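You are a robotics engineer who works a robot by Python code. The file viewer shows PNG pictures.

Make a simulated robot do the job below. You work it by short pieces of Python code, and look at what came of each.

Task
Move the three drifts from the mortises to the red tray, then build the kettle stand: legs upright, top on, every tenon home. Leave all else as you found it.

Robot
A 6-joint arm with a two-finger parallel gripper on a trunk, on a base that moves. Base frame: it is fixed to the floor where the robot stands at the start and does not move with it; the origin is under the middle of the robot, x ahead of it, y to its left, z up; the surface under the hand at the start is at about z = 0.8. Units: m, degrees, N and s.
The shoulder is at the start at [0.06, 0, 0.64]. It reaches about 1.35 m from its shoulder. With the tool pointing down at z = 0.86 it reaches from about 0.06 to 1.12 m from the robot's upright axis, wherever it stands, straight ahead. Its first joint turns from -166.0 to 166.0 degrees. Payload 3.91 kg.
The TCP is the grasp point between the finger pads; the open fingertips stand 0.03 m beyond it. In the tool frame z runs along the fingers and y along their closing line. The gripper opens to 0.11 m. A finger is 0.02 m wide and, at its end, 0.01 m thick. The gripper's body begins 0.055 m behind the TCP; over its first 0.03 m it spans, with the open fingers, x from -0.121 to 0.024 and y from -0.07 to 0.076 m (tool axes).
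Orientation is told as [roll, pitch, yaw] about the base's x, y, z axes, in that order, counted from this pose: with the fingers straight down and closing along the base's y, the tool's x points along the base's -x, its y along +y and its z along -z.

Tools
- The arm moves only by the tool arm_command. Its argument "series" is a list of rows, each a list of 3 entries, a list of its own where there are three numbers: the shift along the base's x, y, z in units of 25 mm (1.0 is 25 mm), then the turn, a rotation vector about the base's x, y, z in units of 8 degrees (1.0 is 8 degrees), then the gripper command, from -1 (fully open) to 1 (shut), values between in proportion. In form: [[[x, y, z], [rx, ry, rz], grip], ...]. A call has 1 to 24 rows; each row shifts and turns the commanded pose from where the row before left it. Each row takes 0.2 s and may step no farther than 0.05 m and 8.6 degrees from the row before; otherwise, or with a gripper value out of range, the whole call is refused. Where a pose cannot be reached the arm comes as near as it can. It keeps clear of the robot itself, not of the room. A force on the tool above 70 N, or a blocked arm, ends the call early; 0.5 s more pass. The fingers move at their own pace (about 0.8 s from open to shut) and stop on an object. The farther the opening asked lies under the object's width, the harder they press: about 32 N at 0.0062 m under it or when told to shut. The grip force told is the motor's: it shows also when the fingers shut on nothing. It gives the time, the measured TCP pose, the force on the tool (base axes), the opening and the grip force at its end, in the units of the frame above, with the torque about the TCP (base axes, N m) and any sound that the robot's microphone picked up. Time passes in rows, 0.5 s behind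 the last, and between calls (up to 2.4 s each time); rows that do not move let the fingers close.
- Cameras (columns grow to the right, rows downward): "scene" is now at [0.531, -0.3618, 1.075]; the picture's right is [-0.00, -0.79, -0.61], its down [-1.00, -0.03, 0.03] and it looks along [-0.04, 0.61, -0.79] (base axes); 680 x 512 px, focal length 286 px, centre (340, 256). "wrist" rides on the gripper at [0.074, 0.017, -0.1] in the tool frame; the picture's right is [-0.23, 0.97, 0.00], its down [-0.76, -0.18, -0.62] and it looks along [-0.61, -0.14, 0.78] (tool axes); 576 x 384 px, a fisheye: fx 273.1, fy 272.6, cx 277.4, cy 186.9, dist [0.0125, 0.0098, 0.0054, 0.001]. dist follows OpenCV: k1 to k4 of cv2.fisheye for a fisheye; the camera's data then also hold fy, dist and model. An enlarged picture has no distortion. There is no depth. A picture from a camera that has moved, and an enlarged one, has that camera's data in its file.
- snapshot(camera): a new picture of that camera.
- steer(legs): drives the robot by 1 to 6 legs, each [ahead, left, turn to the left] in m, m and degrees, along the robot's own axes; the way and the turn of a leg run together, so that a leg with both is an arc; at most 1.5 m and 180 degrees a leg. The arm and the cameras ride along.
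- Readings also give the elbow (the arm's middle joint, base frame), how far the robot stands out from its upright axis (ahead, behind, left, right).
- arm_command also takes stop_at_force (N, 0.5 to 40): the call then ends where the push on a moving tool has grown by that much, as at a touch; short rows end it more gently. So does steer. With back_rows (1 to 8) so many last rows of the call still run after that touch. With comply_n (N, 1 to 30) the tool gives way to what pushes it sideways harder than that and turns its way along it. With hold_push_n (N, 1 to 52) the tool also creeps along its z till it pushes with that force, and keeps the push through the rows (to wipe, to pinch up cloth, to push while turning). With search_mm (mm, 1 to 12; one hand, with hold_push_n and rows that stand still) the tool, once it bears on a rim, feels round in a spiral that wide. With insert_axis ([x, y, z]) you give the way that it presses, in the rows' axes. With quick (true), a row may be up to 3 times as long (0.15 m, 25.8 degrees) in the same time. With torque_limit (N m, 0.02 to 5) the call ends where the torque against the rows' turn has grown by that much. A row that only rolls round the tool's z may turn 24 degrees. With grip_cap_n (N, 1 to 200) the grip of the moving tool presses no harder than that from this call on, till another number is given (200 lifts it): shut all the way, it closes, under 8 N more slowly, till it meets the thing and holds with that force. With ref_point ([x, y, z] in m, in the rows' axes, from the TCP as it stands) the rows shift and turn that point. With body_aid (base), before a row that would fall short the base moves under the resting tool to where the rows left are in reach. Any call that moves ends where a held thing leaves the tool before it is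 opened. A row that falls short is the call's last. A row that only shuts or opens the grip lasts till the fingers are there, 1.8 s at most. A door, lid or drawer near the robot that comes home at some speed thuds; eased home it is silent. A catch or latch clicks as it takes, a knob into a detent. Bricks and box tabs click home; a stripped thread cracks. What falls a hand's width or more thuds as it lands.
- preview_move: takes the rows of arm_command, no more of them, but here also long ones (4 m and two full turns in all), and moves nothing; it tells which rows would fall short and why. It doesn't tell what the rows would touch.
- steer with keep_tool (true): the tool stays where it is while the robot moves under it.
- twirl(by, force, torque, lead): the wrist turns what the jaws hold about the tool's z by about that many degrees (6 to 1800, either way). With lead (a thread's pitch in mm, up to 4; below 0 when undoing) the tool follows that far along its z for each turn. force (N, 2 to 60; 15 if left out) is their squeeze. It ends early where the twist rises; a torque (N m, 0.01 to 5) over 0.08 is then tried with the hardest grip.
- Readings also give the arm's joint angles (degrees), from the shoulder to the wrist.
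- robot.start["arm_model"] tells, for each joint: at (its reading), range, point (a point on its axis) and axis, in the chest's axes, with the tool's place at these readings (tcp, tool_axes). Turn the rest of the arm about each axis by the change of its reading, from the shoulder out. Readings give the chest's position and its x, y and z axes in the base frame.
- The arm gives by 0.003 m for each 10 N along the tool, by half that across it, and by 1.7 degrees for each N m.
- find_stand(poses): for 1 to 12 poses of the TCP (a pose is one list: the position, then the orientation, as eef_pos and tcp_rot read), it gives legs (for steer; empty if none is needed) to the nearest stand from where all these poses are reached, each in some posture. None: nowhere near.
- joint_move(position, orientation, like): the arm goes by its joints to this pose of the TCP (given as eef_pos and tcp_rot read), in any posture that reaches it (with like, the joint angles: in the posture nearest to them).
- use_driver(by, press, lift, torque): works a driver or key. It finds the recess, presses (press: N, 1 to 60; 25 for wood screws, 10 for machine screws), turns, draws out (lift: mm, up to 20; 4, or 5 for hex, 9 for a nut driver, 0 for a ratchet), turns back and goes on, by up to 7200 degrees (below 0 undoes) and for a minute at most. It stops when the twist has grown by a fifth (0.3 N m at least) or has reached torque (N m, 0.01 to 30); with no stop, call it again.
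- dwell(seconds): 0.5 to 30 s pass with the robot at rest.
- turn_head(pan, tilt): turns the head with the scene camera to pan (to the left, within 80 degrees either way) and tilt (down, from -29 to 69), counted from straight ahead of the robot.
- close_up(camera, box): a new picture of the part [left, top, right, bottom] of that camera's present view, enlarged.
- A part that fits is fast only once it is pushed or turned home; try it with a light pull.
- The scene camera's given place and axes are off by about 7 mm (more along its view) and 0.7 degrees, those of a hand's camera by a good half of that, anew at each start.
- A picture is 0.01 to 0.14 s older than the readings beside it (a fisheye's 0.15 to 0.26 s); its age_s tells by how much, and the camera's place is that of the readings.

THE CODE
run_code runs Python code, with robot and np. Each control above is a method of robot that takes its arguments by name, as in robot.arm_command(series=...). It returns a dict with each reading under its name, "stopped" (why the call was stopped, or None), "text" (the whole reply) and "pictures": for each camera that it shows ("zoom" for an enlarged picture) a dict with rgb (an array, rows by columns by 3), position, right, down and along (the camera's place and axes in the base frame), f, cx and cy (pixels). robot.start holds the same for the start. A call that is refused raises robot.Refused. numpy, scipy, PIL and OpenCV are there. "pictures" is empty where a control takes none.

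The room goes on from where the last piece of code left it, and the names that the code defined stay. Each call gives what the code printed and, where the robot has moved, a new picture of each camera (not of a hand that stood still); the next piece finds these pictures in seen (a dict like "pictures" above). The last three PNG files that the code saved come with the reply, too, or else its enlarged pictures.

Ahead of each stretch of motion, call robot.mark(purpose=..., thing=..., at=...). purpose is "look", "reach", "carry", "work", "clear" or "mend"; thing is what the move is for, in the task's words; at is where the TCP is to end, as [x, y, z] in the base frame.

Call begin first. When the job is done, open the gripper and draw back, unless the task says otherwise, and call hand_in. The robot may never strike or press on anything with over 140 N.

Request:
begin()

```text
The code runs in /workdir/runs/start0.
time_s: 0.0
eef_pos: [0.4254, -0.4232, 1.0238]
tcp_rot: [-0.1, -0.1, -0.1]
contact_force: [-1.3, 0.5, 0.6]
wrist_torque: [-0.02, -0.02, 0.05]
finger_gap: 0.1101
grasp_force: 0.1
joint angles: [49.2, -3.8, 0.0, 99.1, 0.1, 84.5, -49.2]
elbow: [0.0631, -0.0047, 1.2343]
robot x, y, heading: [-0.0036, 0.0025, 0.0]
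stands out: [0.549, 0.305, 0.305, 0.493]
chest position: [0.061, -0.0004, 0.6393]
chest axes: [[1.0, 0.0, -0.0021], [0.0, 1.0, 0.0013], [0.0021, -0.0013, 1.0]]
head pan, tilt: [37.9, 2.6]
at 0 s; pictures: scene, wrist
```

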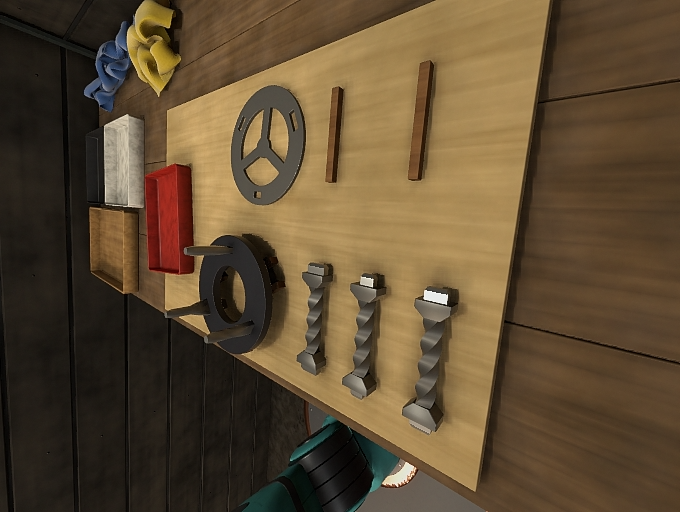

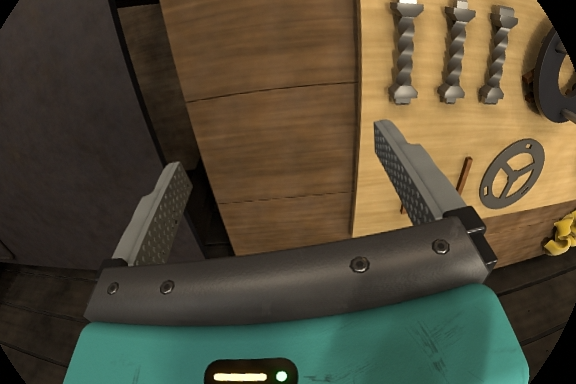

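```python
s=robot.start
print(s.keys())
print(s['text'])
print(s['arm_model'])
for k,p in s['pictures'].items():
    print(k,{a:(b if a!='rgb' else b.shape) for a,b in p.items()})
from PIL import Image
def save(p,name):
    Image.fromarray(np.asarray(p['rgb']).astype(np.uint8)).save(name)
r=robot.close_up(camera='scene',box=[150,215,310,375]); Z1=r['pictures']['zoom']; print(r['text']); print({a:(b if a!='rgb' else b.shape) for a,b in Z1.items()})
r=robot.close_up(camera='scene',box=[280,245,480,445]); Z2=r['pictures']['zoom']
r=robot.close_up(camera='scene',box=[200,70,350,220]); Z3=r['pictures']['zoom']
```

```text
dict_keys(['stopped', 'text', 'time_s', 'eef_pos', 'tcp_rot', 'contact_force', 'wrist_torque', 'finger_gap', 'grasp_force', 'joint angles', 'elbow', 'robot x, y, heading', 'stands out', 'chest position', 'chest axes', 'head pan, tilt', 'pictures', 'arm_model'])
time_s: 0.0
eef_pos: [0.4254, -0.4232, 1.0238]
tcp_rot: [-0.1, -0.1, -0.1]
contact_force: [-1.3, 0.5, 0.6]
wrist_torque: [-0.02, -0.02, 0.05]
finger_gap: 0.1101
grasp_force: 0.1
joint angles: [49.2, -3.8, 0.0, 99.1, 0.1, 84.5, -49.2]
elbow: [0.0631, -0.0047, 1.2343]
robot x, y, heading: [-0.0036, 0.0025, 0.0]
stands out: [0.549, 0.305, 0.305, 0.493]
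chest position: [0.061, -0.0004, 0.6393]
chest axes: [[1.0, 0.0, -0.0021], [0.0, 1.0, 0.0013], [0.0021, -0.0013, 1.0]]
head pan, tilt: [37.9, 2.6]
{'at': [49.24, -3.85, 0.0, 99.13, 0.07, 84.49, -49.15], 'range': [[-164.0, 164.0], [-84.0, 118.0], [0.0, 0.0], [2.0, 147.0], [-164.0, 164.0], [-115.0, 115.0], [-172.0, 172.0]], 'point': [[-0.001, 0.0007, -0.1494], [-0.0013, 0.0009, 0.0006], [-0.0095, 0.0101, 0.1781], [0.0016, -0.0032, 0.5952], [0.1181, -0.1384, 0.6256], [0.3601, -0.4191, 0.5922], [0.3605, -0.4194, 0.5222]], 'axis': [[0.0021, -0.0013, -1.0], [0.7575, 0.6529, 0.0007], [0.0, 0.0, 0.0], [0.7575, 0.6529, 0.0007], [0.6503, -0.7544, -0.0897], [0.7575, 0.6528, 0.0019], [0.0056, -0.0036, -1.0]], 'slides': [False, False, False, False, False, False, False], 'tcp': [0.3612, -0.4199, 0.3872], 'tool_axes': [[-1.0, 0.0017, -0.0056], [0.0017, 1.0, -0.0036], [0.0056, -0.0036, -1.0]]}
scene {'position': array([ 0.531 , -0.3618,  1.075 ]), 'right': array([-5.000e-04, -7.898e-01, -6.133e-01]), 'down': array([-0.9991, -0.0263,  0.0346]), 'along': array([-0.0434,  0.6127, -0.7891]), 'f': 285.8, 'cx': 340.0, 'cy': 256.0, 'age_s': 0.032, 'rgb': (512, 680, 3)}
wrist {'position': array([ 0.3518, -0.4051,  1.1217]), 'right': array([ 2.282e-01,  9.737e-01, -4.000e-04]), 'down': array([ 0.7608, -0.1781,  0.6241]), 'along': array([ 0.6075, -0.1428, -0.7814]), 'f': 273.1, 'cx': 277.4, 'cy': 186.9, 'fy': 272.6, 'dist': array([0.0125, 0.0098, 0.0054, 0.001 ]), 'model': 'fisheye', 'age_s': 0.232, 'rgb': (384, 576, 3)}
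3.20 times; it has an f, cx and cy of its own
{'position': array([ 0.531 , -0.3618,  1.075 ]), 'right': array([-5.000e-04, -7.898e-01, -6.133e-01]), 'down': array([-0.9991, -0.0263,  0.0346]), 'along': array([-0.0434,  0.6127, -0.7891]), 'f': 914.7, 'cx': 692.0, 'cy': 131.2, 'age_s': 0.032, 'rgb': (512, 680, 3)}
at 0 s; pictures: 002_zoom.png, 003_zoom.png, 004_zoom.png
```

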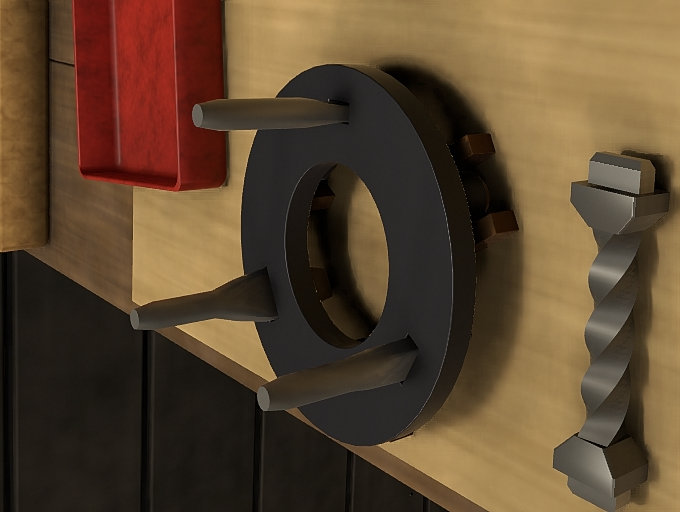

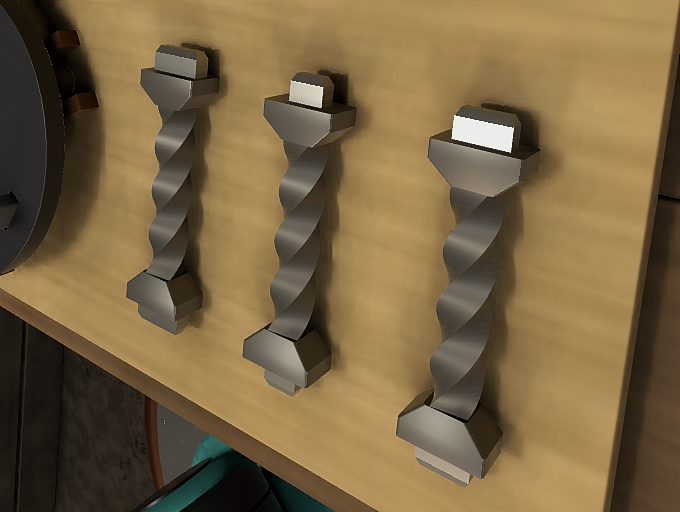

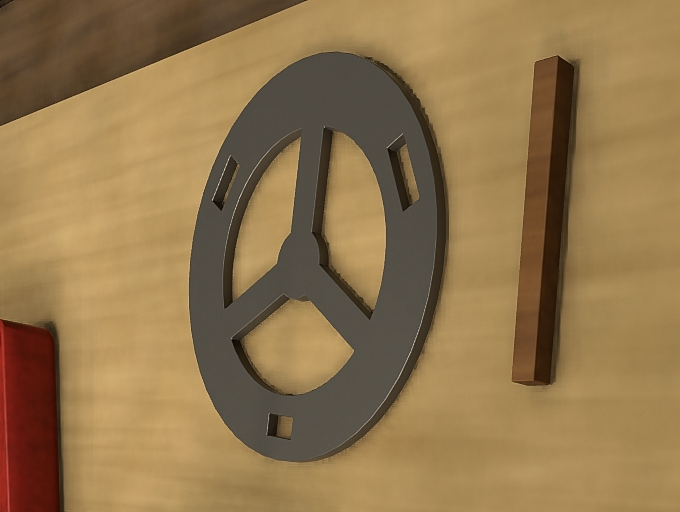

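```python
import cv2
from scipy.spatial.transform import Rotation as Rot
np.set_printoptions(precision=4,suppress=True,linewidth=160)
def ray(p,u,v):
    if p.get('model')=='fisheye':
        K=np.array([[p['f'],0,p['cx']],[0,p['fy'],p['cy']],[0,0,1.]])
        xy=cv2.fisheye.undistortPoints(np.array([[[u,v]]],float),K,np.array(p['dist'],float))[0,0]
    else:
        xy=((u-p['cx'])/p['f'],(v-p['cy'])/p.get('fy',p['f']))
    d=np.array(p['right'])*xy[0]+np.array(p['down'])*xy[1]+np.array(p['along'])
    return np.array(p['position']),d/np.linalg.norm(d)
def onz(p,u,v,z):
    o,d=ray(p,u,v); return o+d*(z-o[2])/d[2]
def proj(p,X):
    X=np.atleast_2d(X)-np.array(p['position'])
    c=np.stack([X@np.array(p['right']),X@np.array(p['down']),X@np.array(p['along'])],1)
    if p.get('model')=='fisheye':
        r=np.hypot(c[:,0],c[:,1]); th=np.arctan2(r,c[:,2]); k=p['dist']
        td=th*(1+k[0]*th**2+k[1]*th**4+k[2]*th**6+k[3]*th**8)
        return np.stack([p['cx']+p['f']*td*c[:,0]/r,p['cy']+p['fy']*td*c[:,1]/r],1)
    return np.stack([p['cx']+p['f']*c[:,0]/c[:,2],p['cy']+p.get('fy',p['f'])*c[:,1]/c[:,2]],1)
def tri(obs):
    A=np.zeros((3,3));b=np.zeros(3);R=[]
    for p,u,v in obs:
        o,d=ray(p,u,v);M=np.eye(3)-np.outer(d,d);A+=M;b+=M@o;R.append((o,M))
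    X=np.linalg.solve(A,b)
    return X,[float(np.linalg.norm(M@(X-o))) for o,M in R]
def zoom(cam,cx,cy,w):
    h=w*(512/680 if cam=='scene' else 384/576)
    return robot.close_up(camera=cam,box=[cx-w/2,cy-h/2,cx+w/2,cy+h/2])['pictures']['zoom']
S0=s['pictures']['scene'];W0=s['pictures']['wrist']
Za=zoom('scene',345,280,113); Zb=zoom('scene',430,300,113); Zc=zoom('scene',340,375,113)
```

```text
at 0 s; pictures: 005_zoom.png, 006_zoom.png, 007_zoom.png
```

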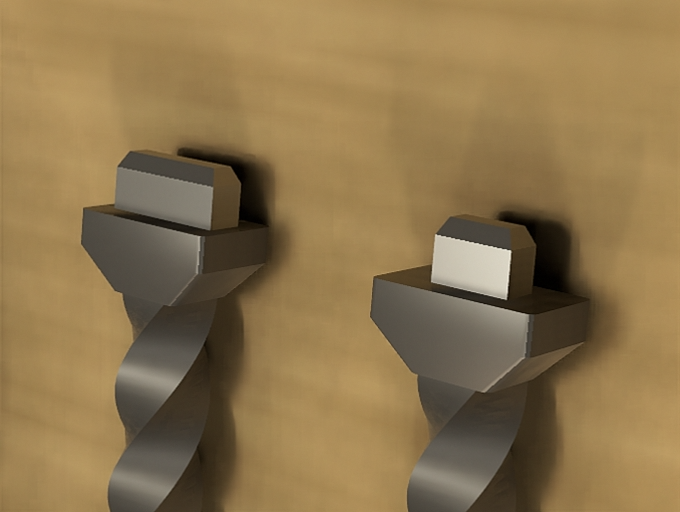

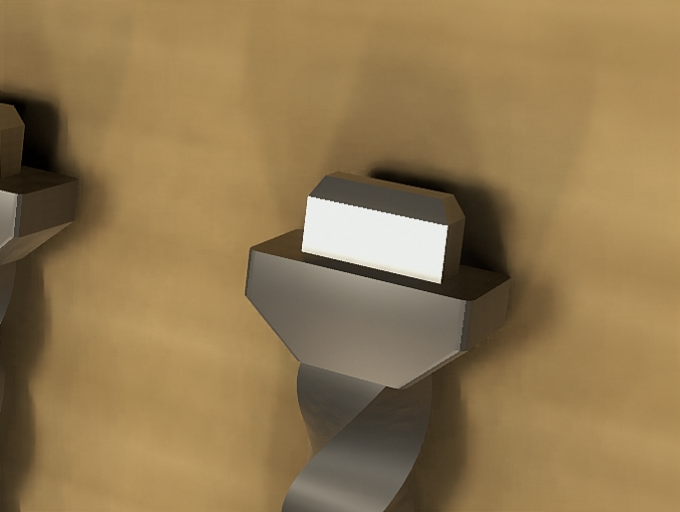

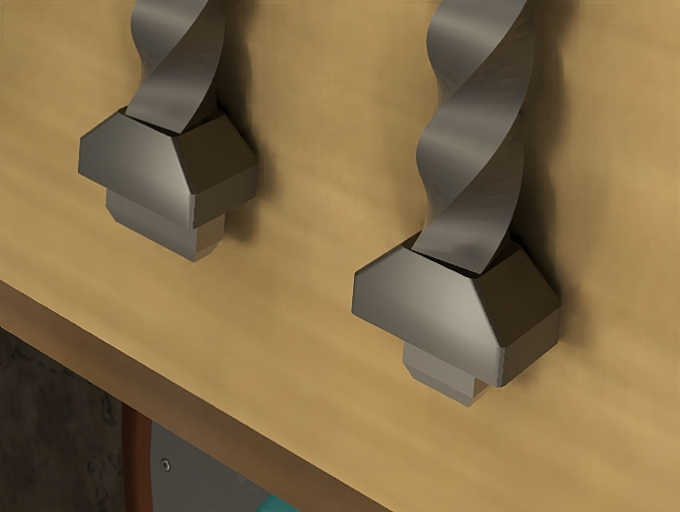

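```python
Zd=zoom('scene',420,410,113)
Wa=zoom('wrist',455,60,170); Wb=zoom('wrist',500,170,140)
for p in (Wa,Wb): print({a:(b if a!='rgb' else b.shape) for a,b in p.items()})
```

```text
{'position': array([ 0.3518, -0.4051,  1.1217]), 'right': array([ 0.2282,  0.9737, -0.0004]), 'down': array([ 0.7608, -0.1781,  0.6241]), 'along': array([ 0.6075, -0.1428, -0.7814]), 'f': 307.9, 'cx': -84.4, 'cy': 660.0, 'age_s': 0.232, 'rgb': (576, 576, 3)}
{'position': array([ 0.3518, -0.4051,  1.1217]), 'right': array([ 0.2282,  0.9737, -0.0004]), 'down': array([ 0.7608, -0.1781,  0.6241]), 'along': array([ 0.6075, -0.1428, -0.7814]), 'f': 515.9, 'cx': -321.3, 'cy': 340.6, 'age_s': 0.232, 'rgb': (576, 576, 3)}
at 0 s; pictures: 008_zoom.png, 009_zoom.png, 010_zoom.png
```

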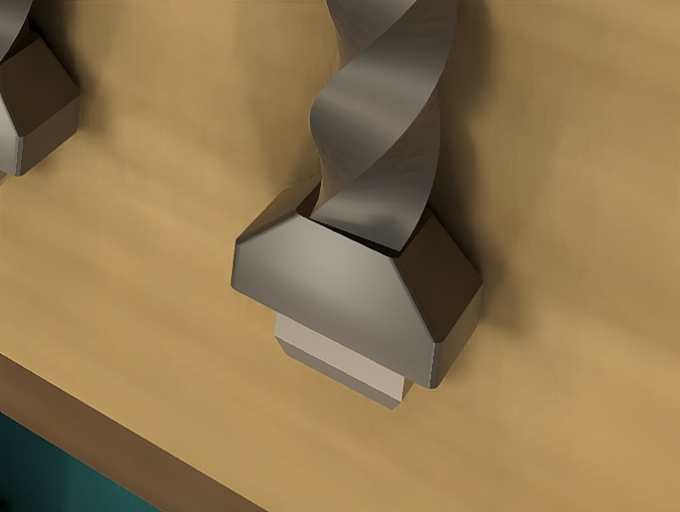

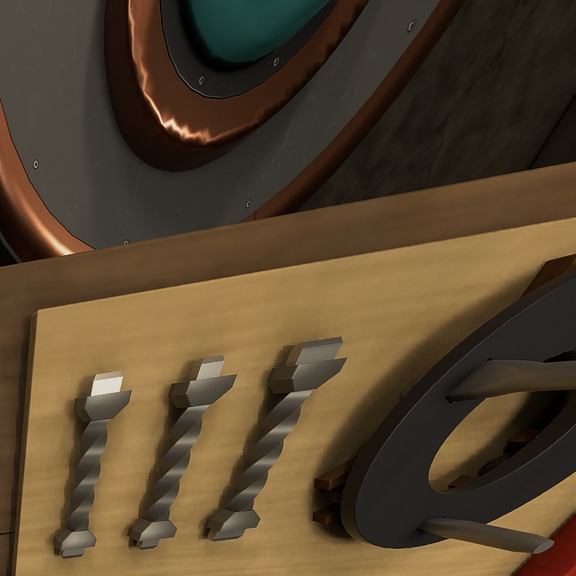

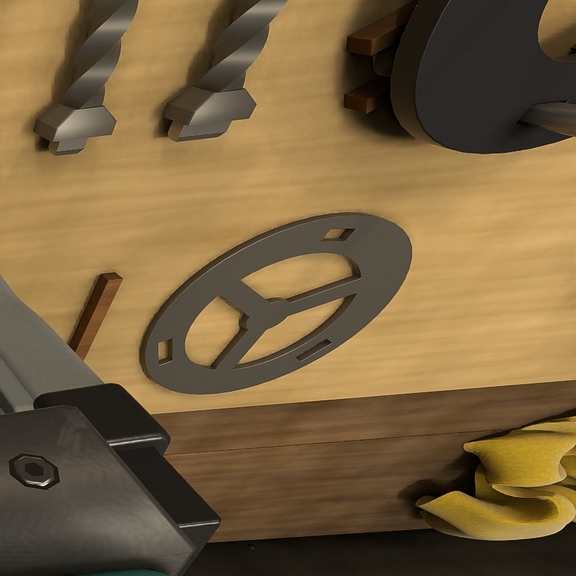

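```python
print('board corner',tri([(S0,476,490),(Wa,36,310)]))
print('top narrow mortise',tri([(Z3,280,426),(Wb,338,234)]))
print('top wide mortise R',tri([(Z3,403,172),(Wb,165,351)]))
print('top wide mortise L',tri([(Z3,226,182),(Wb,313,350)]))
print('top hub',tri([(Z3,298,264),(Wb,265,313)]))
print('drift A top',tri([(Z1,198,116),(Wa,543,545)]))
print('leg3 near tenon corner',tri([(Zd,404,376),(Wa,91,395)]),tri([(Zd,277,312),(Wa,120,390)]))
print('stick',tri([(Z3,523,381),(Wb,110,276)]))
Ze=zoom('scene',210,255,113); Zf=zoom('scene',210,320,113); Zg=zoom('scene',170,220,160)
```

```text
board corner (array([ 0.3164, -0.3107,  0.8117]), [0.0027375418795065613, 0.002737541879506515])
top narrow mortise (array([ 0.599 , -0.0241,  0.8224]), [0.0044463504404402415, 0.004446350440440439])
top wide mortise R (array([ 0.6835, -0.0971,  0.821 ]), [0.004560878520825423, 0.004560878520825276])
top wide mortise L (array([0.7044, 0.0073, 0.825 ]), [0.004636178089089821, 0.004636178089089938])
top hub (array([ 0.6621, -0.0373,  0.8209]), [0.005715785246018277, 0.005715785246018416])
drift A top (array([0.5208, 0.0037, 0.9091]), [0.00443590104136598, 0.004435901041365868])
leg3 near tenon corner (array([ 0.3696, -0.2788,  0.8349]), [0.0031614709754656726, 0.0031614709754656596]) (array([ 0.3715, -0.2592,  0.8348]), [0.0031426197971214744, 0.0031426197971213244])
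stick (array([ 0.6008, -0.1555,  0.8212]), [0.005607217589135402, 0.005607217589135495])
at 0 s; pictures: 011_zoom.png, 012_zoom.png, 013_zoom.png
```

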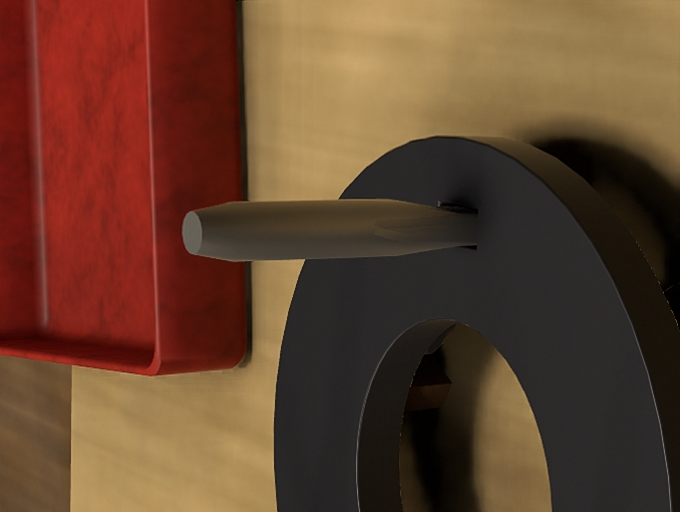

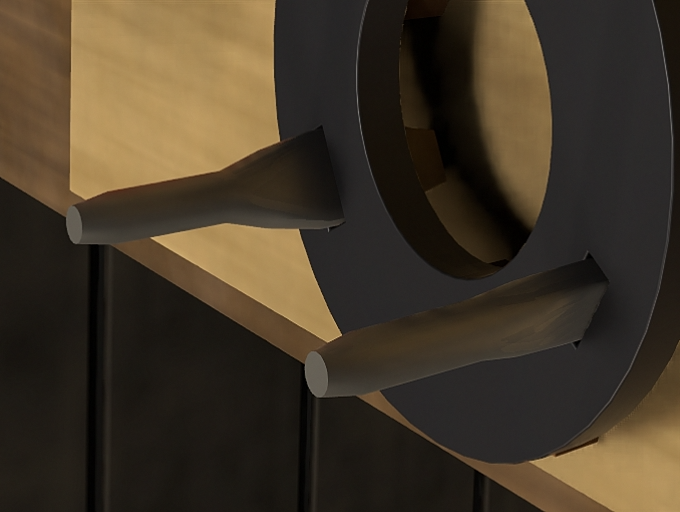

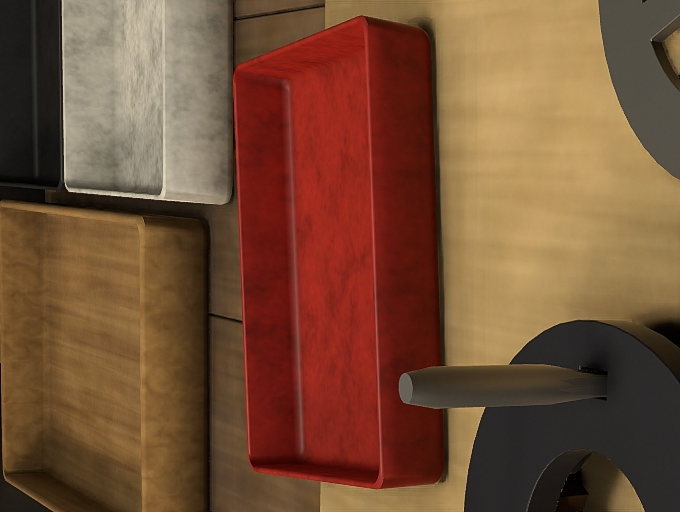

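```python
from scipy.optimize import least_squares
AM=s['arm_model']; CP=np.array(s['chest position']); CA=np.array(s['chest axes']).T
JI=[0,1,3,4,5,6]
R0=np.diag([-1.,1,-1])
def rpy2R(r): return Rot.from_euler('xyz',r,degrees=True).as_matrix()@R0
def R2rpy(R): return Rot.from_matrix(R@R0.T).as_euler('xyz',degrees=True)
def fk(q):
    R=np.eye(3);t=np.zeros(3);pts=[]
    for k,j in enumerate(JI):
        a=np.array(AM['axis'][j]);a=a/np.linalg.norm(a);p=np.array(AM['point'][j])
        pts.append(CP+CA@(R@p+t))
        Rj=Rot.from_rotvec(a*np.radians(q[k]-AM['at'][j])).as_matrix()
        t=t+R@(p-Rj@p);R=R@Rj
    return CP+CA@(R@np.array(AM['tcp'])+t),CA@R@np.array(AM['tool_axes']).T,pts
lo=np.array([AM['range'][j][0] for j in JI]);hi=np.array([AM['range'][j][1] for j in JI])
q0=np.array([AM['at'][j] for j in JI])
def ik(p,R,qi):
    def f(q):
        P,Rr,_=fk(q);return np.r_[(P-p)*100,Rot.from_matrix(Rr@R.T).as_rotvec()*20]
    r=least_squares(f,np.clip(qi,lo+1e-3,hi-1e-3),bounds=(lo,hi));return r.x,np.linalg.norm(r.fun)
for nm,uv in dict(A=(Ze,193,232),B=(Zf,74,225),C=(Zf,316,374)).items(): print(nm,onz(*uv,0.909))
for nm,uv in dict(A=(Ze,460,228),B=(Zf,322,180),C=(Zf,585,298)).items(): print(nm,onz(*uv,0.843))
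print('tray rim',[onz(Zg,u,v,0.848) for u,v in [(365,14),(233,68),(247,468),(380,490)]])
print('tray foot',[onz(Zg,u,v,0.812) for u,v in [(430,30),(443,480)]])
print('legs',[onz(Z2,u,v,0.823) for u,v in [(181,52),(165,322),(311,80),(284,384),(487,115),(447,470)]])
for name,p,r in [('A45',[.52,0,.91],[0,45,0]),('A40',[.52,0,.91],[0,40,0]),('B40',[.44,.05,.91],[0,40,0]),('A45hi',[.54,0,.99],[0,45,0]),('tray',[.56,.19,.85],[0,-40,0]),('pick',[.39,-.2,.845],[0,-45,0]),('pick',[.39,-.13,.845],[0,-45,0]),('pick',[.39,-.27,.845],[0,-45,0]),
    ('B out',[.43,.07,.96],[0,45,120]),('C out',[.43,-.06,.96],[0,45,-120]),('B in',[.45,.04,.96],[0,45,-60]),('C in',[.45,-.03,.96],[0,45,60])]:
    q,e=ik(np.array(p),rpy2R(r),np.array([0,0,110,0,70,-r[2]*.8]));print(name,q.round(0),round(e,3))
```

```text
A [0.5217 0.0148 0.909 ]
B [0.4298 0.0809 0.909 ]
C [ 0.4177 -0.0324  0.909 ]
A [0.5212 0.0226 0.843 ]
B [0.4272 0.093  0.843 ]
C [ 0.4162 -0.0258  0.843 ]
tray rim [array([0.6737, 0.1825, 0.848 ]), array([0.6728, 0.3307, 0.848 ]), array([0.4757, 0.328 , 0.848 ]), array([0.4747, 0.1796, 0.848 ])]
tray foot [array([0.678, 0.203, 0.812]), array([0.4747, 0.2004, 0.812 ])]
legs [array([ 0.5052, -0.1328,  0.823 ]), array([ 0.3742, -0.1217,  0.823 ]), array([ 0.4971, -0.2039,  0.823 ]), array([ 0.3666, -0.191 ,  0.823 ]), array([ 0.4899, -0.2755,  0.823 ]), array([ 0.3583, -0.2628,  0.823 ])]
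A45 [  0.   4. 110.  -0. 112.  -0.] 0.0
A40 [  0.   2. 110.  -0. 108.  -0.] 0.0
B40 [ -6.  -5. 118.   4. 107.   5.] 0.0
A45hi [  0.   2. 102.  -0. 115.  -0.] 2.156
tray [-27. -13. 132. -36.  30.  54.] 0.0
pick [ 47. -28. 144.  50.  42. -79.] 0.0
pick [ 35. -34. 147.  43.  37. -63.] 0.0
pick [ 56. -22. 140.  53.  47. -89.] 0.0
B out [-33. -22. 128. -46.  81. -77.] 0.0
C out [ 32. -23. 128.  46.  81.  78.] 0.0
B in [ 11. -11. 119.  33. 103.  48.] 0.0
C in [-12. -10. 119. -33. 103. -47.] 0.0
at 0 s; pictures: none, as the robot has not moved
```

```python
last=s; GRIP=-1.0; LOG=[]
def cur(): return np.array(last['eef_pos']),rpy2R(last['tcp_rot'])
def g4(gap): return float(np.clip(1-2*gap/0.11,-1,1))
def brief(r):
    print('t',r['time_s'],'pos',r['eef_pos'],'rot',r['tcp_rot'],'F',r['contact_force'],'T',r['wrist_torque'],'gap',r['finger_gap'],'gf',r['grasp_force'],'q',r['joint angles'],'stop',r['stopped'])
    for l in r['text'].split('\n'):
        if not any(l.startswith(k) for k in ['time_s','eef_pos','tcp_rot','contact_force','wrist_torque','finger_gap','grasp_force','joint angles','elbow','robot x','stands out','chest','head pan']): print('  |',l)
def mkrows(ways,grip=None,v=0.035,w=7.0,start=None,ease=True,smooth=0.02):
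    p,R=start if start is not None else cur()
    P=[p];Rs=[R]
    for pw,Rw in ways:
        pw=np.array(pw,float); Rw=Rs[-1] if Rw is None else (Rw if np.shape(Rw)==(3,3) else rpy2R(Rw))
        p0,Ra=P[-1],Rs[-1]; rv=Rot.from_matrix(Rw@Ra.T).as_rotvec()
        n=max(1,int(np.ceil(20*max(np.linalg.norm(pw-p0)/v,np.degrees(np.linalg.norm(rv))/w))))
        for i in range(1,n+1): P.append(p0+(pw-p0)*i/n);Rs.append(Rot.from_rotvec(rv*i/n).as_matrix()@Ra)
    P=np.array(P);N=len(P)-1
    k=int(20*smooth/v)
    if k>0 and len(ways)>1:
        P=np.array([P[i-min(k,i,N-i):i+min(k,i,N-i)+1].mean(0) for i in range(N+1)])
    if ease:
        m=max(0,int(np.ceil(N/20-2.0))); wt=np.array([.3,.7]+[1]*m+[.7,.3])
        if N<=14: wt=np.array([.5,.5])
    else: wt=np.ones(max(1,int(np.ceil(N/20))))
    idx=np.r_[0,np.round(np.cumsum(wt)/wt.sum()*N)].astype(int)
    g=GRIP if grip is None else grip
    rows=[[((P[b]-P[a])/0.025).tolist(),(np.degrees(Rot.from_matrix(Rs[b]@Rs[a].T).as_rotvec())/8).tolist(),g] for a,b in zip(idx[:-1],idx[1:])]
    return rows
def run(rows,**kw):
    global last,GRIP
    for i in range(0,len(rows),24):
        r=robot.arm_command(series=rows[i:i+24],**kw); last=r; LOG.append(r); GRIP=rows[min(i+23,len(rows)-1)][2]
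        if r['stopped']: break
    brief(r); return r
def go(ways,grip=None,v=0.035,w=7.0,start=None,ease=True,smooth=0.02,still=0,**kw):
    rows=mkrows(ways,grip,v,w,start,ease,smooth)
    rows+=[[[0,0,0],[0,0,0],rows[-1][2]]]*still
    return run(rows,**kw)
def intool(r,cam):
    p=r['pictures'][cam];R=rpy2R(r['tcp_rot'])
    return R.T@(p['position']-np.array(r['eef_pos'])),R.T@p['right'],R.T@p['down'],R.T@p['along']
robot.mark(purpose='reach',thing='first drift',at=[0.532,0.01,0.91])
r1=go([([0.485,-0.24,1.025],[0,15,0])],grip=g4(0.06))
print(intool(s,'scene'));print(intool(r1,'scene'))
```

```text
t 2.9 pos [0.4856, -0.2379, 1.0249] rot [0.0, 15.1, 0.0] F [0.5, -0.2, 0.4] T [0.01, -0.01, 0.02] gap 0.06 gf 0.1 q [26.5, -6.1, 0.0, 102.0, -6.7, 97.6, -26.7] stop None
  | joints allow a turn about the tool's z of: [190.0, -140.0]
(array([-0.1056,  0.0615, -0.0511]), array([ 0.0002, -0.7887,  0.6147]), array([ 0.999 , -0.0281, -0.0363]), array([0.0458, 0.614 , 0.788 ]))
Traceback (most recent call last):
  File "code6", line 44, in <module>
    print(intool(s,'scene'));print(intool(r1,'scene'))
                                   ~~~~~~^^^^^^^^^^^^
  File "code6", line 40, in intool
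    p=r['pictures'][cam];R=rpy2R(r['tcp_rot'])
      ~~~~~~~~~~~~~^^^^^
KeyError: 'scene'
at 3 s; pictures: scene, wrist
```

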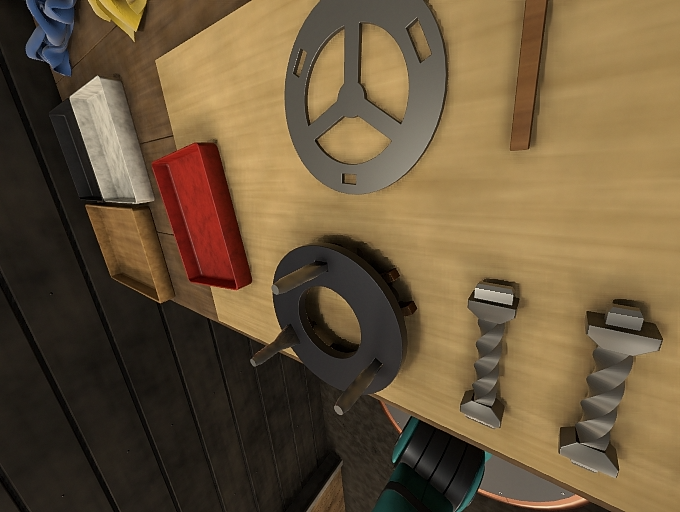

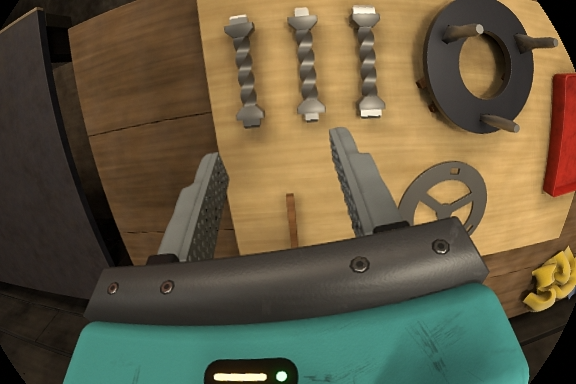

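```python
print(r1['pictures'].keys())
def tag(p,cam,r=None):
    r=r or last
    p['cam']=cam;p['tp']=np.array(r['eef_pos']);p['tR']=rpy2R(r['tcp_rot']);p['head']=r['head pan, tilt'];return p
for p in (S0,Z1,Z2,Z3,Za,Zb,Zc,Zd,Ze,Zf,Zg): tag(p,'scene',s);p['st']=0
for p in (W0,Wa,Wb): tag(p,'wrist',s);p['st']=0
ST=1
def zoom(cam,cx,cy,w):
    h=w*(512/680 if cam=='scene' else 1)
    p=tag(robot.close_up(camera=cam,box=[cx-w/2,cy-h/2,cx+w/2,cy+h/2])['pictures']['zoom'],cam);p['st']=ST;return p
def snap(cam):
    p=tag(robot.snapshot(camera=cam)['pictures'][cam],cam);p['st']=ST;return p
def intool(p):
    R=p['tR'];return R.T@(p['position']-p['tp']),R.T@p['right'],R.T@p['down'],R.T@p['along']
S1=snap('scene');W1=snap('wrist')
for p in (S0,S1,W0,W1): print(intool(p))
print(seen['scene']['position'],S1['position'])
S1a=zoom('scene',335,325,240); S1b=zoom('scene',365,100,260); S1c=zoom('scene',545,378,270)
```

```text
dict_keys([])
(array([-0.1056,  0.0615, -0.0511]), array([ 0.0002, -0.7887,  0.6147]), array([ 0.999 , -0.0281, -0.0363]), array([0.0458, 0.614 , 0.788 ]))
(array([-0.1048,  0.0606, -0.0515]), array([-0.0005, -0.7894,  0.6139]), array([ 0.9989, -0.0287, -0.0361]), array([0.0462, 0.6132, 0.7886]))
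(array([ 0.0735,  0.0178, -0.0981]), array([-0.2265,  0.9741, -0.0009]), array([-0.7622, -0.1779, -0.6225]), array([-0.6064, -0.1404,  0.7827]))
(array([ 0.0739,  0.0169, -0.0996]), array([-0.2267,  0.9739,  0.0007]), array([-0.7631, -0.1772, -0.6216]), array([-0.6053, -0.1414,  0.7834]))
[ 0.6002 -0.1773  1.0473] [ 0.6002 -0.1773  1.0473]
at 3 s; pictures: 018_zoom.png, 019_zoom.png, 020_zoom.png
```

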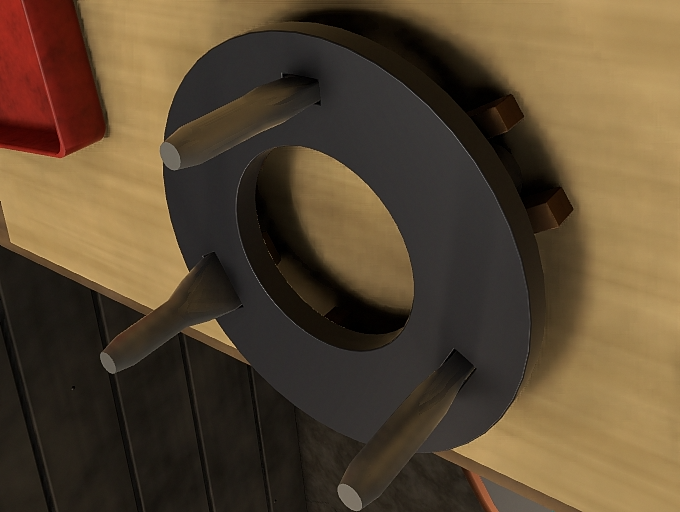

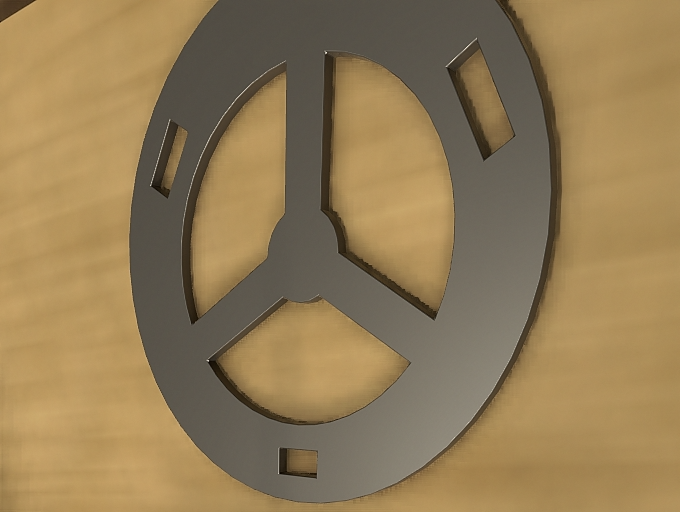

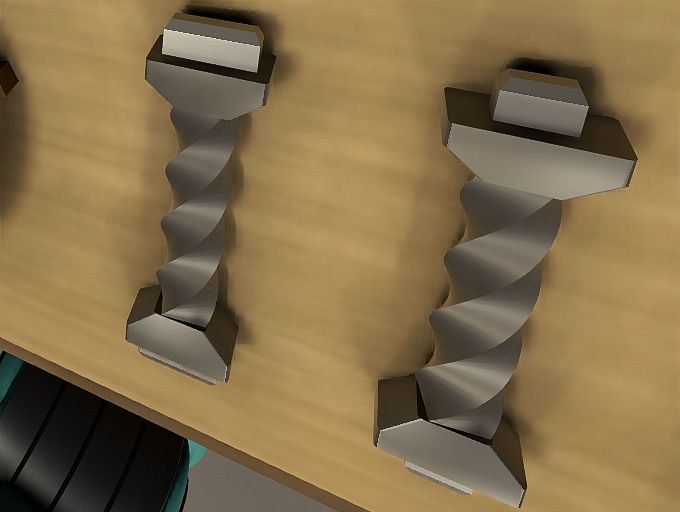

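```python
W1a=zoom('wrist',305,82,164); W1b=zoom('wrist',488,74,148); W1c=zoom('wrist',445,195,100)
```

```text
at 3 s; pictures: 021_zoom.png, 022_zoom.png, 023_zoom.png
```

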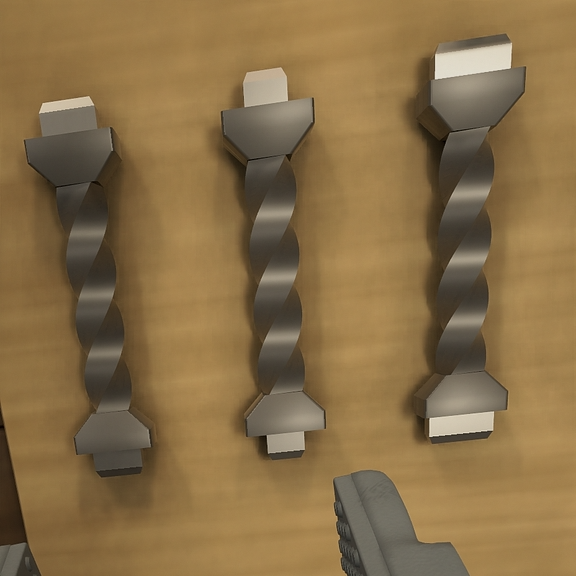

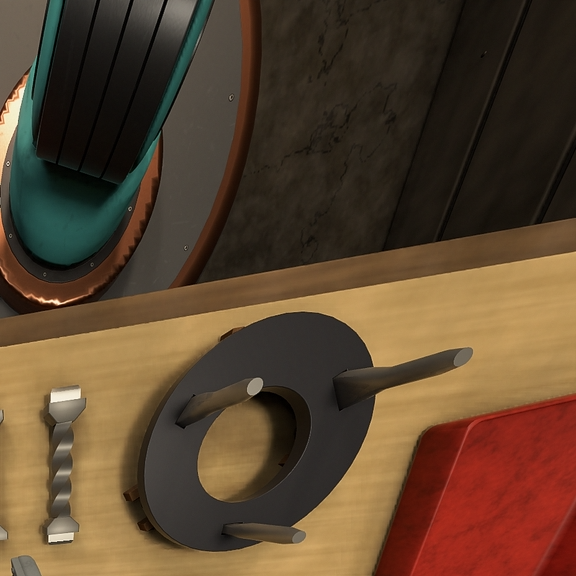

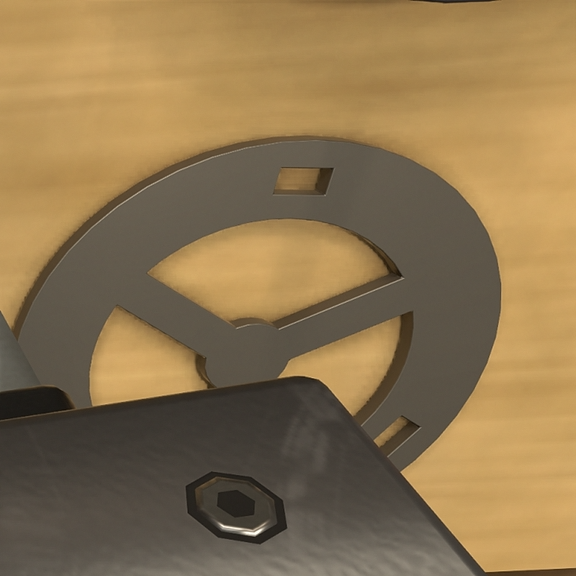

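```python
OBS={
'tn++':[(S1b,279,448),(Z3,269,413),(W1c,327,195),(Wb,343,239)],
'tn+-':[(S1b,318,450),(Z3,293,416),(W1c,273,194),(Wb,322,240)],
'tn--':[(S1b,317,479),(Z3,291,440),(W1c,281,167),(Wb,334,229)],
'tn-+':[(S1b,279,475),(Z3,267,435),(W1c,334,168),(Wb,355,228)],
'tw1':[(S1b,207,361),(Z3,231,339),(W1c,404,276),(Wb,361,277)],
'tw2':[(S1b,411,363),(Z3,354,352),(W1c,147,272),(Wb,241,280)],
'tw3':[(S1b,192,324),(Z3,225,309),(W1c,414,311),(Wb,356,293)],
'tw4':[(S1b,436,320),(Z3,371,319),(W1c,117,305),(Wb,218,296)],
'dA':[(Ze,193,232),(S1a,170,155),(W1b,299,537),(Wa,543,545)],
'dB':[(Zf,74,225),(S1a,108,363),(W1b,463,356)],
'dC':[(Zf,316,374),(S1a,350,497),(W1b,255,385)],
'l1f+':[(Za,117,168),(S1c,164,29),(W1a,493,431)],'l1f-':[(Za,213,186),(S1c,260,46),(W1a,430,437)],
'l2f+':[(Za,435,234),(S1c,497,91),(W1a,304,450)],'l2f-':[(Za,511,250),(S1c,588,106),(W1a,268,453)],
'l3f+':[(Zb,308,197),(W1a,142,466)],'l3f-':[(Zb,447,224),(W1a,95,471)],
'l1c+':[(Zc,79,172),(S1c,127,334),(W1a,525,67)],'l1c-':[(Zc,192,228),(S1c,226,382),(W1a,431,81)],
'l2c+':[(Zc,353,311),(S1c,378,446),(W1a,312,98)],'l2c-':[(Zc,499,387),(S1c,521,507),(W1a,223,111)],
'l3c+':[(Zd,232,286),(W1a,110,128),(Wa,131,389)],'l3c-':[(Zd,431,388),(W1a,26,140),(Wa,85,397)],
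}
CAL={'scene':np.zeros(6),'wrist':np.zeros(6)}; STN={}
def cor(p,cal=None,stn=None):
    c=(cal or CAL)[p['cam']]; d=(stn if stn is not None else STN).get(p['st'],np.zeros(6))
    Rc=np.stack([p['right'],p['down'],p['along']],1)
    pos=p['position']+Rc@c[:3]; Rc=Rc@Rot.from_rotvec(c[3:]).as_matrix()
    Rs=Rot.from_rotvec(d[3:]).as_matrix(); pos=p['tp']+Rs@(pos-p['tp'])+d[:3]; Rc=Rs@Rc
    q=dict(p);q['position']=pos;q['right'],q['down'],q['along']=Rc.T;return q
def BA(show=True):
    global CAL,STN,PT
    names=list(OBS); sts=sorted({o[0]['st'] for n in names for o in OBS[n]})
    x0=np.r_[np.zeros(12+6*len(sts)),np.concatenate([tri(OBS[n])[0] for n in names])]
    def un(x): return {'scene':x[:6],'wrist':x[6:12]},{t:x[12+6*i:18+6*i] for i,t in enumerate(sts)},x[12+6*len(sts):].reshape(-1,3)
    def f(x):
        cal,stn,X=un(x);cache={};res=[]
        for n,Xi in zip(names,X):
            for p,u,v in OBS[n]:
                if id(p) not in cache: cache[id(p)]=cor(p,cal,stn)
                res.append(proj(cache[id(p)],Xi)[0]-(u,v))
        res+=[cal['scene']/np.r_[[.006]*3,[.012]*3],cal['wrist']/np.r_[[.004]*3,[.007]*3]]
        res+=[stn[t]/np.r_[[.0005]*3,[.001]*3] for t in sts]
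        return np.concatenate(res)
    r=least_squares(f,x0,x_scale=1e-3,loss='soft_l1',f_scale=1.5)
    CAL,STN,X=un(r.x);PT=dict(zip(names,X))
    C=np.linalg.inv(r.jac.T@r.jac);sd=np.sqrt(np.diag(C))
    print('rms',np.sqrt(np.mean(r.fun**2)));print(CAL,sd[:12]);print(STN)
    i=0
    for k,n in enumerate(names):
        m=2*len(OBS[n]); 
        if show: print(n,PT[n],sd[12+6*len(sts)+3*k:][:3],np.abs(r.fun[i:i+m]).max().round(1))
        i+=m
BA()
```

```text
rms 0.7766457727423225
{'scene': array([-0.0002,  0.0025,  0.0004,  0.0048,  0.0095,  0.004 ]), 'wrist': array([-0.0002,  0.001 , -0.0022,  0.0026,  0.005 ,  0.0033])} [0.0031 0.0028 0.0032 0.0056 0.0042 0.005  0.0033 0.0029 0.003  0.006  0.0043 0.004 ]
{0: array([-0.0001,  0.0001, -0.0001,  0.0006, -0.0001,  0.0006]), 1: array([ 0.0001, -0.0001,  0.0001, -0.0006,  0.0001, -0.0005])}
tn++ [ 0.6058 -0.0137  0.8207] [0.0032 0.0039 0.0032] 2.1
tn+- [ 0.6023 -0.0301  0.8211] [0.0031 0.0039 0.0031] 2.0
tn-- [ 0.5928 -0.0288  0.822 ] [0.0031 0.0039 0.0031] 2.5
tn-+ [ 0.5966 -0.0127  0.8214] [0.0031 0.0039 0.0032] 1.1
tw1 [0.6407 0.0125 0.8208] [0.0032 0.004  0.0033] 0.3
tw2 [ 0.6227 -0.0688  0.8218] [0.0031 0.0038 0.0031] 0.9
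tw3 [0.6545 0.0166 0.8209] [0.0033 0.004  0.0033] 0.5
tw4 [ 0.6332 -0.0786  0.8219] [0.0031 0.0038 0.0031] 1.2
dA [0.5213 0.0096 0.9074] [0.003  0.0038 0.003 ] 0.9
dB [0.4302 0.0775 0.9059] [0.0031 0.0039 0.0032] 1.2
dC [ 0.4179 -0.0356  0.9071] [0.0029 0.0037 0.003 ] 0.5
l1f+ [ 0.5045 -0.1279  0.8309] [0.003  0.0037 0.0029] 1.4
l1f- [ 0.502  -0.1527  0.8311] [0.0029 0.0036 0.0029] 0.1
l2f+ [ 0.4961 -0.2021  0.8312] [0.0029 0.0036 0.0029] 1.7
l2f- [ 0.4945 -0.2173  0.8316] [0.0029 0.0036 0.0029] 0.5
l3f+ [ 0.4884 -0.2695  0.8325] [0.0029 0.0036 0.003 ] 0.0
l3f- [ 0.4865 -0.2892  0.8324] [0.0029 0.0036 0.0031] 0.4
l1c+ [ 0.3874 -0.1114  0.8345] [0.003  0.0037 0.0031] 4.3
l1c- [ 0.3841 -0.1424  0.8352] [0.0029 0.0036 0.003 ] 1.0
l2c+ [ 0.38   -0.1816  0.8361] [0.0029 0.0036 0.003 ] 0.8
l2c- [ 0.3764 -0.2121  0.8363] [0.0029 0.0036 0.003 ] 0.9
l3c+ [ 0.3723 -0.251   0.8371] [0.0029 0.0036 0.003 ] 2.7
l3c- [ 0.3688 -0.2814  0.8372] [0.0029 0.0036 0.003 ] 3.8
at 3 s; pictures: none, as the robot has not moved
```

```python
def quad(p,pts,z,nm=''):
    X=np.array([onz(cor(p),u,v,z) for u,v in pts]);print(nm,'c',X.mean(0),'sides',[round(1000*np.linalg.norm(X[i]-X[(i+1)%len(X)]),1) for i in range(len(X))]);return X
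tN=quad(S1b,[(279,448),(318,450),(317,479),(279,475)],.8213,'top N')
tR=quad(S1b,[(446,67),(477,38),(516,136),(484,161)],.8213,'top R')
tL=quad(S1b,[(170,120),(188,131),(168,199),(150,185)],.8213,'top L')
c=(tN+tR+tL).mean(0)/3;print(c,[(np.linalg.norm(t.mean(0)-c),np.degrees(np.arctan2(*(t.mean(0)-c)[[1,0]]))) for t in (tN,tR,tL)])
print(tri([(cor(S1a),321,104),(cor(Ze),478,249)]),tri([(cor(S1a),476,366),(cor(Zf),609,282),(cor(W1b),187,427)]),tri([(cor(S1a),214,252),(cor(Zf),322,125),(cor(W1b),340,410)]),tri([(cor(S1a),243,306),(cor(Zf),345,222),(cor(W1b),334,376)]))
print(tri([(cor(S1a),455,348),(cor(Zf),588,251)]),tri([(cor(Zf),577,349),(cor(W1b),177,393)]))
quad(W1a,[(110,128),(26,140),(75,450),(151,446)],.8365,'leg3 shoulders')
quad(W1a,[(312,98),(223,111),(246,435),(326,428)],.8355,'leg2 shoulders')
quad(W1a,[(525,67),(431,81),(425,417),(507,409)],.8345,'leg1 shoulders')
W1d=zoom('wrist',365,30,64); W1e=zoom('wrist',368,100,64); W1f=zoom('wrist',462,40,64)
```

```text
top N c [ 0.5993 -0.0214  0.8213] sides [np.float64(16.6), np.float64(9.9), np.float64(16.4), np.float64(9.5)]
top R c [ 0.6832 -0.0969  0.8213] sides [np.float64(9.5), np.float64(26.9), np.float64(9.4), np.float64(26.7)]
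top L c [0.7073 0.0134 0.8213] sides [np.float64(9.1), np.float64(21.4), np.float64(9.9), np.float64(20.9)]
[ 0.6633 -0.035   0.8213] [(np.float64(0.06542531139180179), np.float64(168.00749310972716)), (np.float64(0.06507918920147275), np.float64(-72.1411336997786)), (np.float64(0.06539947003203048), np.float64(47.67076733946077))]
(array([0.5162, 0.0016, 0.8468]), [2.5430131416333584e-05, 2.5430131416182297e-05]) (array([ 0.4263, -0.0439,  0.8486]), [0.0030536919108059696, 0.0034237625354241563, 0.006275448536990912]) (array([0.4443, 0.0786, 0.8453]), [0.0004286723674649882, 0.00038458553300937986, 0.00043122277960526705]) (array([0.4196, 0.0693, 0.8444]), [0.0006610611245076058, 0.0005267156863659152, 0.0005731264611100492])
(array([ 0.43  , -0.0389,  0.8471]), [2.1703894771478138e-05, 2.170389477146814e-05]) (array([ 0.4079, -0.0484,  0.855 ]), [0.004269145059604808, 0.004269145059604696])
leg3 shoulders c [ 0.4244 -0.2724  0.8365] sides [np.float64(30.1), np.float64(107.8), np.float64(31.4), np.float64(109.3)]
leg2 shoulders c [ 0.4324 -0.2028  0.8355] sides [np.float64(30.5), np.float64(109.4), np.float64(31.9), np.float64(109.9)]
leg1 shoulders c [ 0.4404 -0.1328  0.8345] sides [np.float64(30.6), np.float64(109.9), np.float64(31.4), np.float64(110.2)]
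Traceback (most recent call last):
  File "code10", line 13, in <module>
    W1d=zoom('wrist',365,30,64); W1e=zoom('wrist',368,100,64); W1f=zoom('wrist',462,40,64)
  File "code7", line 11, in zoom
    p=tag(robot.close_up(camera=cam,box=[cx-w/2,cy-h/2,cx+w/2,cy+h/2])['pictures']['zoom'],cam);p['st']=ST;return p
          ~~~~~~~~~~~~~~^^^^^^^^^^^^^^^^^^^^^^^^^^^^^^^^^^^^^^^^^^^^^^
Refused: -2.0 is not a number from 0 to 384
at 3 s; pictures: none, as the robot has not moved
```

```python
def zoom(cam,cx,cy,w):
    h=w*(512/680 if cam=='scene' else 1); Wd,Hd=(680,512) if cam=='scene' else (576,384)
    cx=min(max(cx,w/2),Wd-w/2);cy=min(max(cy,h/2),Hd-h/2)
    p=tag(robot.close_up(camera=cam,box=[float(cx-w/2),float(cy-h/2),float(cx+w/2),float(cy+h/2)])['pictures']['zoom'],cam);p['st']=ST;return p
print(r1['stands out'],r1['head pan, tilt'])
S1d=zoom('scene',200,215,220); W1d=zoom('wrist',365,32,64); W1e=zoom('wrist',368,100,64)
```

```text
[0.639, 0.305, 0.305, 0.305] [37.9, 2.6]
at 3 s; pictures: 024_zoom.png, 025_zoom.png, 026_zoom.png
```

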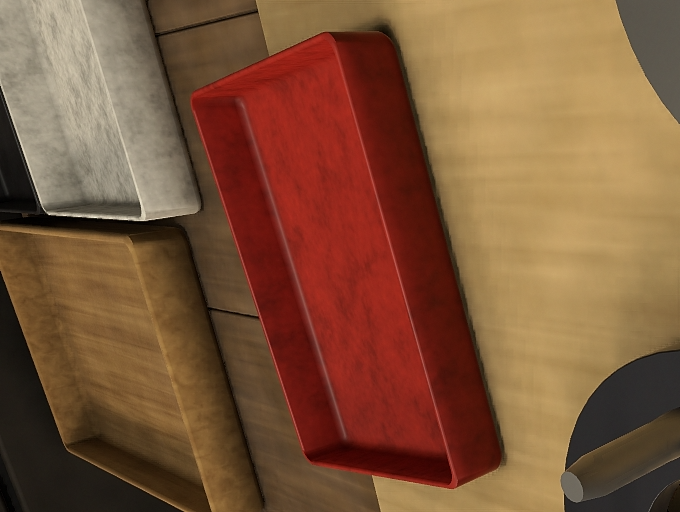

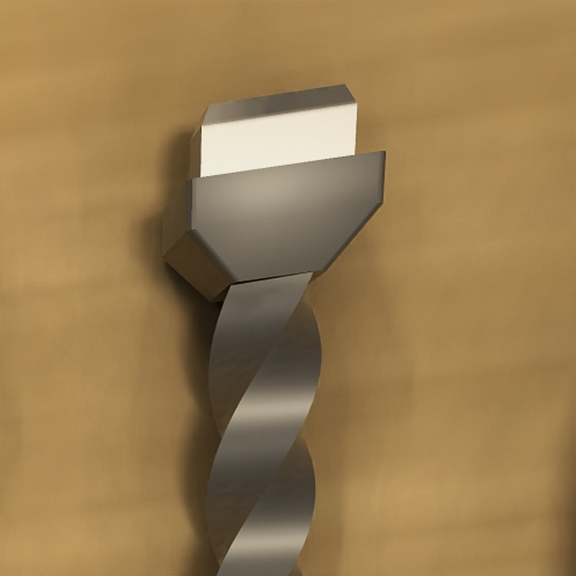

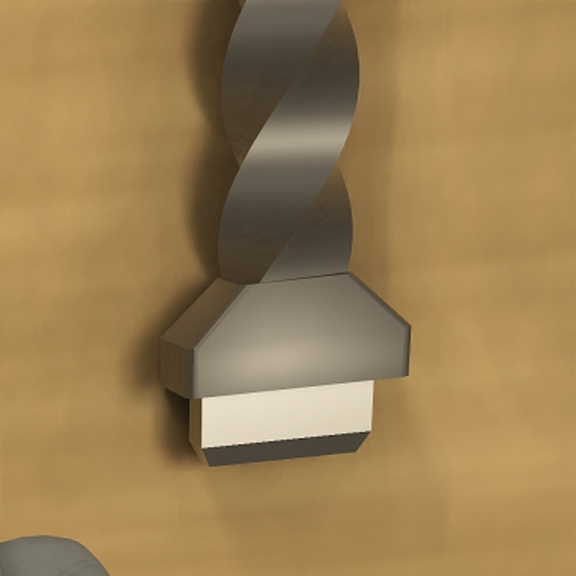

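```python
def T(*o): 
    X,e=tri([(cor(p),u,v) for p,u,v in o]);return X,round(1000*max(e),2)
print(T((S1d,333,33),(Zg,365,14)),T((S1d,191,97),(Zg,233,68)),T((S1d,305,460),(Zg,248,469)),T((S1d,455,488),(Zg,380,490),(W1b,472,421)))
print('floor',T((S1d,239,99),(Zg,287,80)))
print(quad(W1d,[(202,125),(357,103),(345,84),(209,104)],.8300,'near tenon'))
print(quad(W1d,[(193,179),(384,151),(383,203),(192,230)],.8345,'near collar'))
print(quad(W1d,[(238,282),(323,270)],.8320,'near neck'))
print(quad(W1e,[(248,284),(348,272)],.8320,'far neck'))
print(quad(W1e,[(196,398),(407,377),(409,326),(196,349)],.8345,'far collar'))
print(quad(W1e,[(202,448),(371,431),(357,452),(210,467)],.8300,'far tenon'))
print(T((W1d,202,125),(Zc,196,254)),T((W1d,357,103),(Zc,106,207)))
print(T((W1e,202,448),(Za,213,186)),T((W1e,371,431),(Za,117,168)))
print(T((W1e,196,398),(Za,200,237)),T((W1e,407,377),(Za,84,208)))
print(T((W1d,193,179),(Zc,191,227)),T((W1d,384,151),(Zc,79,172)))
```

```text
(array([0.6709, 0.1693, 0.848 ]), 0.39) (array([0.6696, 0.3068, 0.849 ]), 0.09) (array([0.4762, 0.3318, 0.8389]), 0.44) (array([0.4753, 0.1831, 0.8409]), 0.63)
floor (array([0.6691, 0.3137, 0.8238]), 0.51)
near tenon c [ 0.376  -0.1263  0.83  ] sides [np.float64(25.0), np.float64(3.5), np.float64(21.8), np.float64(2.9)]
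[[ 0.3759 -0.1386  0.83  ]
 [ 0.3789 -0.1138  0.83  ]
 [ 0.3759 -0.1155  0.83  ]
 [ 0.3733 -0.1372  0.83  ]]
near collar c [ 0.3891 -0.127   0.8345] sides [np.float64(30.6), np.float64(7.1), np.float64(31.0), np.float64(7.1)]
[[ 0.3838 -0.1419  0.8345]
 [ 0.3872 -0.1114  0.8345]
 [ 0.3944 -0.1119  0.8345]
 [ 0.3909 -0.1427  0.8345]]
near neck c [ 0.4004 -0.1282  0.832 ] sides [np.float64(14.1), np.float64(14.1)]
[[ 0.3997 -0.1352  0.832 ]
 [ 0.4012 -0.1212  0.832 ]]
far neck c [ 0.4804 -0.1372  0.832 ] sides [np.float64(14.3), np.float64(14.3)]
[[ 0.4796 -0.1443  0.832 ]
 [ 0.4811 -0.1301  0.832 ]]
far collar c [ 0.492  -0.1383  0.8345] sides [np.float64(30.5), np.float64(7.2), np.float64(30.5), np.float64(7.0)]
[[ 0.4938 -0.1538  0.8345]
 [ 0.4974 -0.1235  0.8345]
 [ 0.4902 -0.1228  0.8345]
 [ 0.4868 -0.1531  0.8345]]
far tenon c [ 0.5051 -0.1405  0.83  ] sides [np.float64(25.1), np.float64(3.5), np.float64(21.9), np.float64(3.2)]
[[ 0.5022 -0.1527  0.83  ]
 [ 0.505  -0.1278  0.83  ]
 [ 0.5077 -0.13    0.83  ]
 [ 0.5053 -0.1517  0.83  ]]
(array([ 0.3759, -0.1384,  0.8295]), 0.07) (array([ 0.3787, -0.1135,  0.8293]), 0.0)
(array([ 0.502 , -0.1529,  0.8313]), 0.04) (array([ 0.5046, -0.1283,  0.8314]), 0.2)
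(array([ 0.4932, -0.1544,  0.8369]), 0.17) (array([ 0.4969, -0.1242,  0.8364]), 0.17)
(array([ 0.3839, -0.1419,  0.8347]), 0.11) (array([ 0.3873, -0.1115,  0.8348]), 0.02)
at 3 s; pictures: none, as the robot has not moved
```

```python
robot.mark(purpose='look',thing='fingers, tenons and mortises',at=list(last['eef_pos']))
last=robot.turn_head(pan=-33,tilt=38);brief(last);print(last['head pan, tilt'],last['stands out'])
S1h=snap('scene');print(intool(S1h))
```

```text
t 4.5 pos [0.4856, -0.2379, 1.0249] rot [0.0, 15.1, 0.0] F [1.2, 0.6, -0.6] T [0.02, 0.0, -0.01] gap 0.06 gf 0.0 q [26.5, -6.1, 0.0, 102.0, -6.7, 97.6, -26.7] stop None
  | cut short: leg 1
[-17.8, 30.4] [0.619, 0.305, 0.305, 0.305]
(array([-0.0564, -0.0301, -0.0372]), array([-0.0008, -0.9519, -0.3064]), array([ 0.8624,  0.1544, -0.4821]), array([ 0.5063, -0.2647,  0.8208]))
at 5 s; pictures: scene, wrist
```

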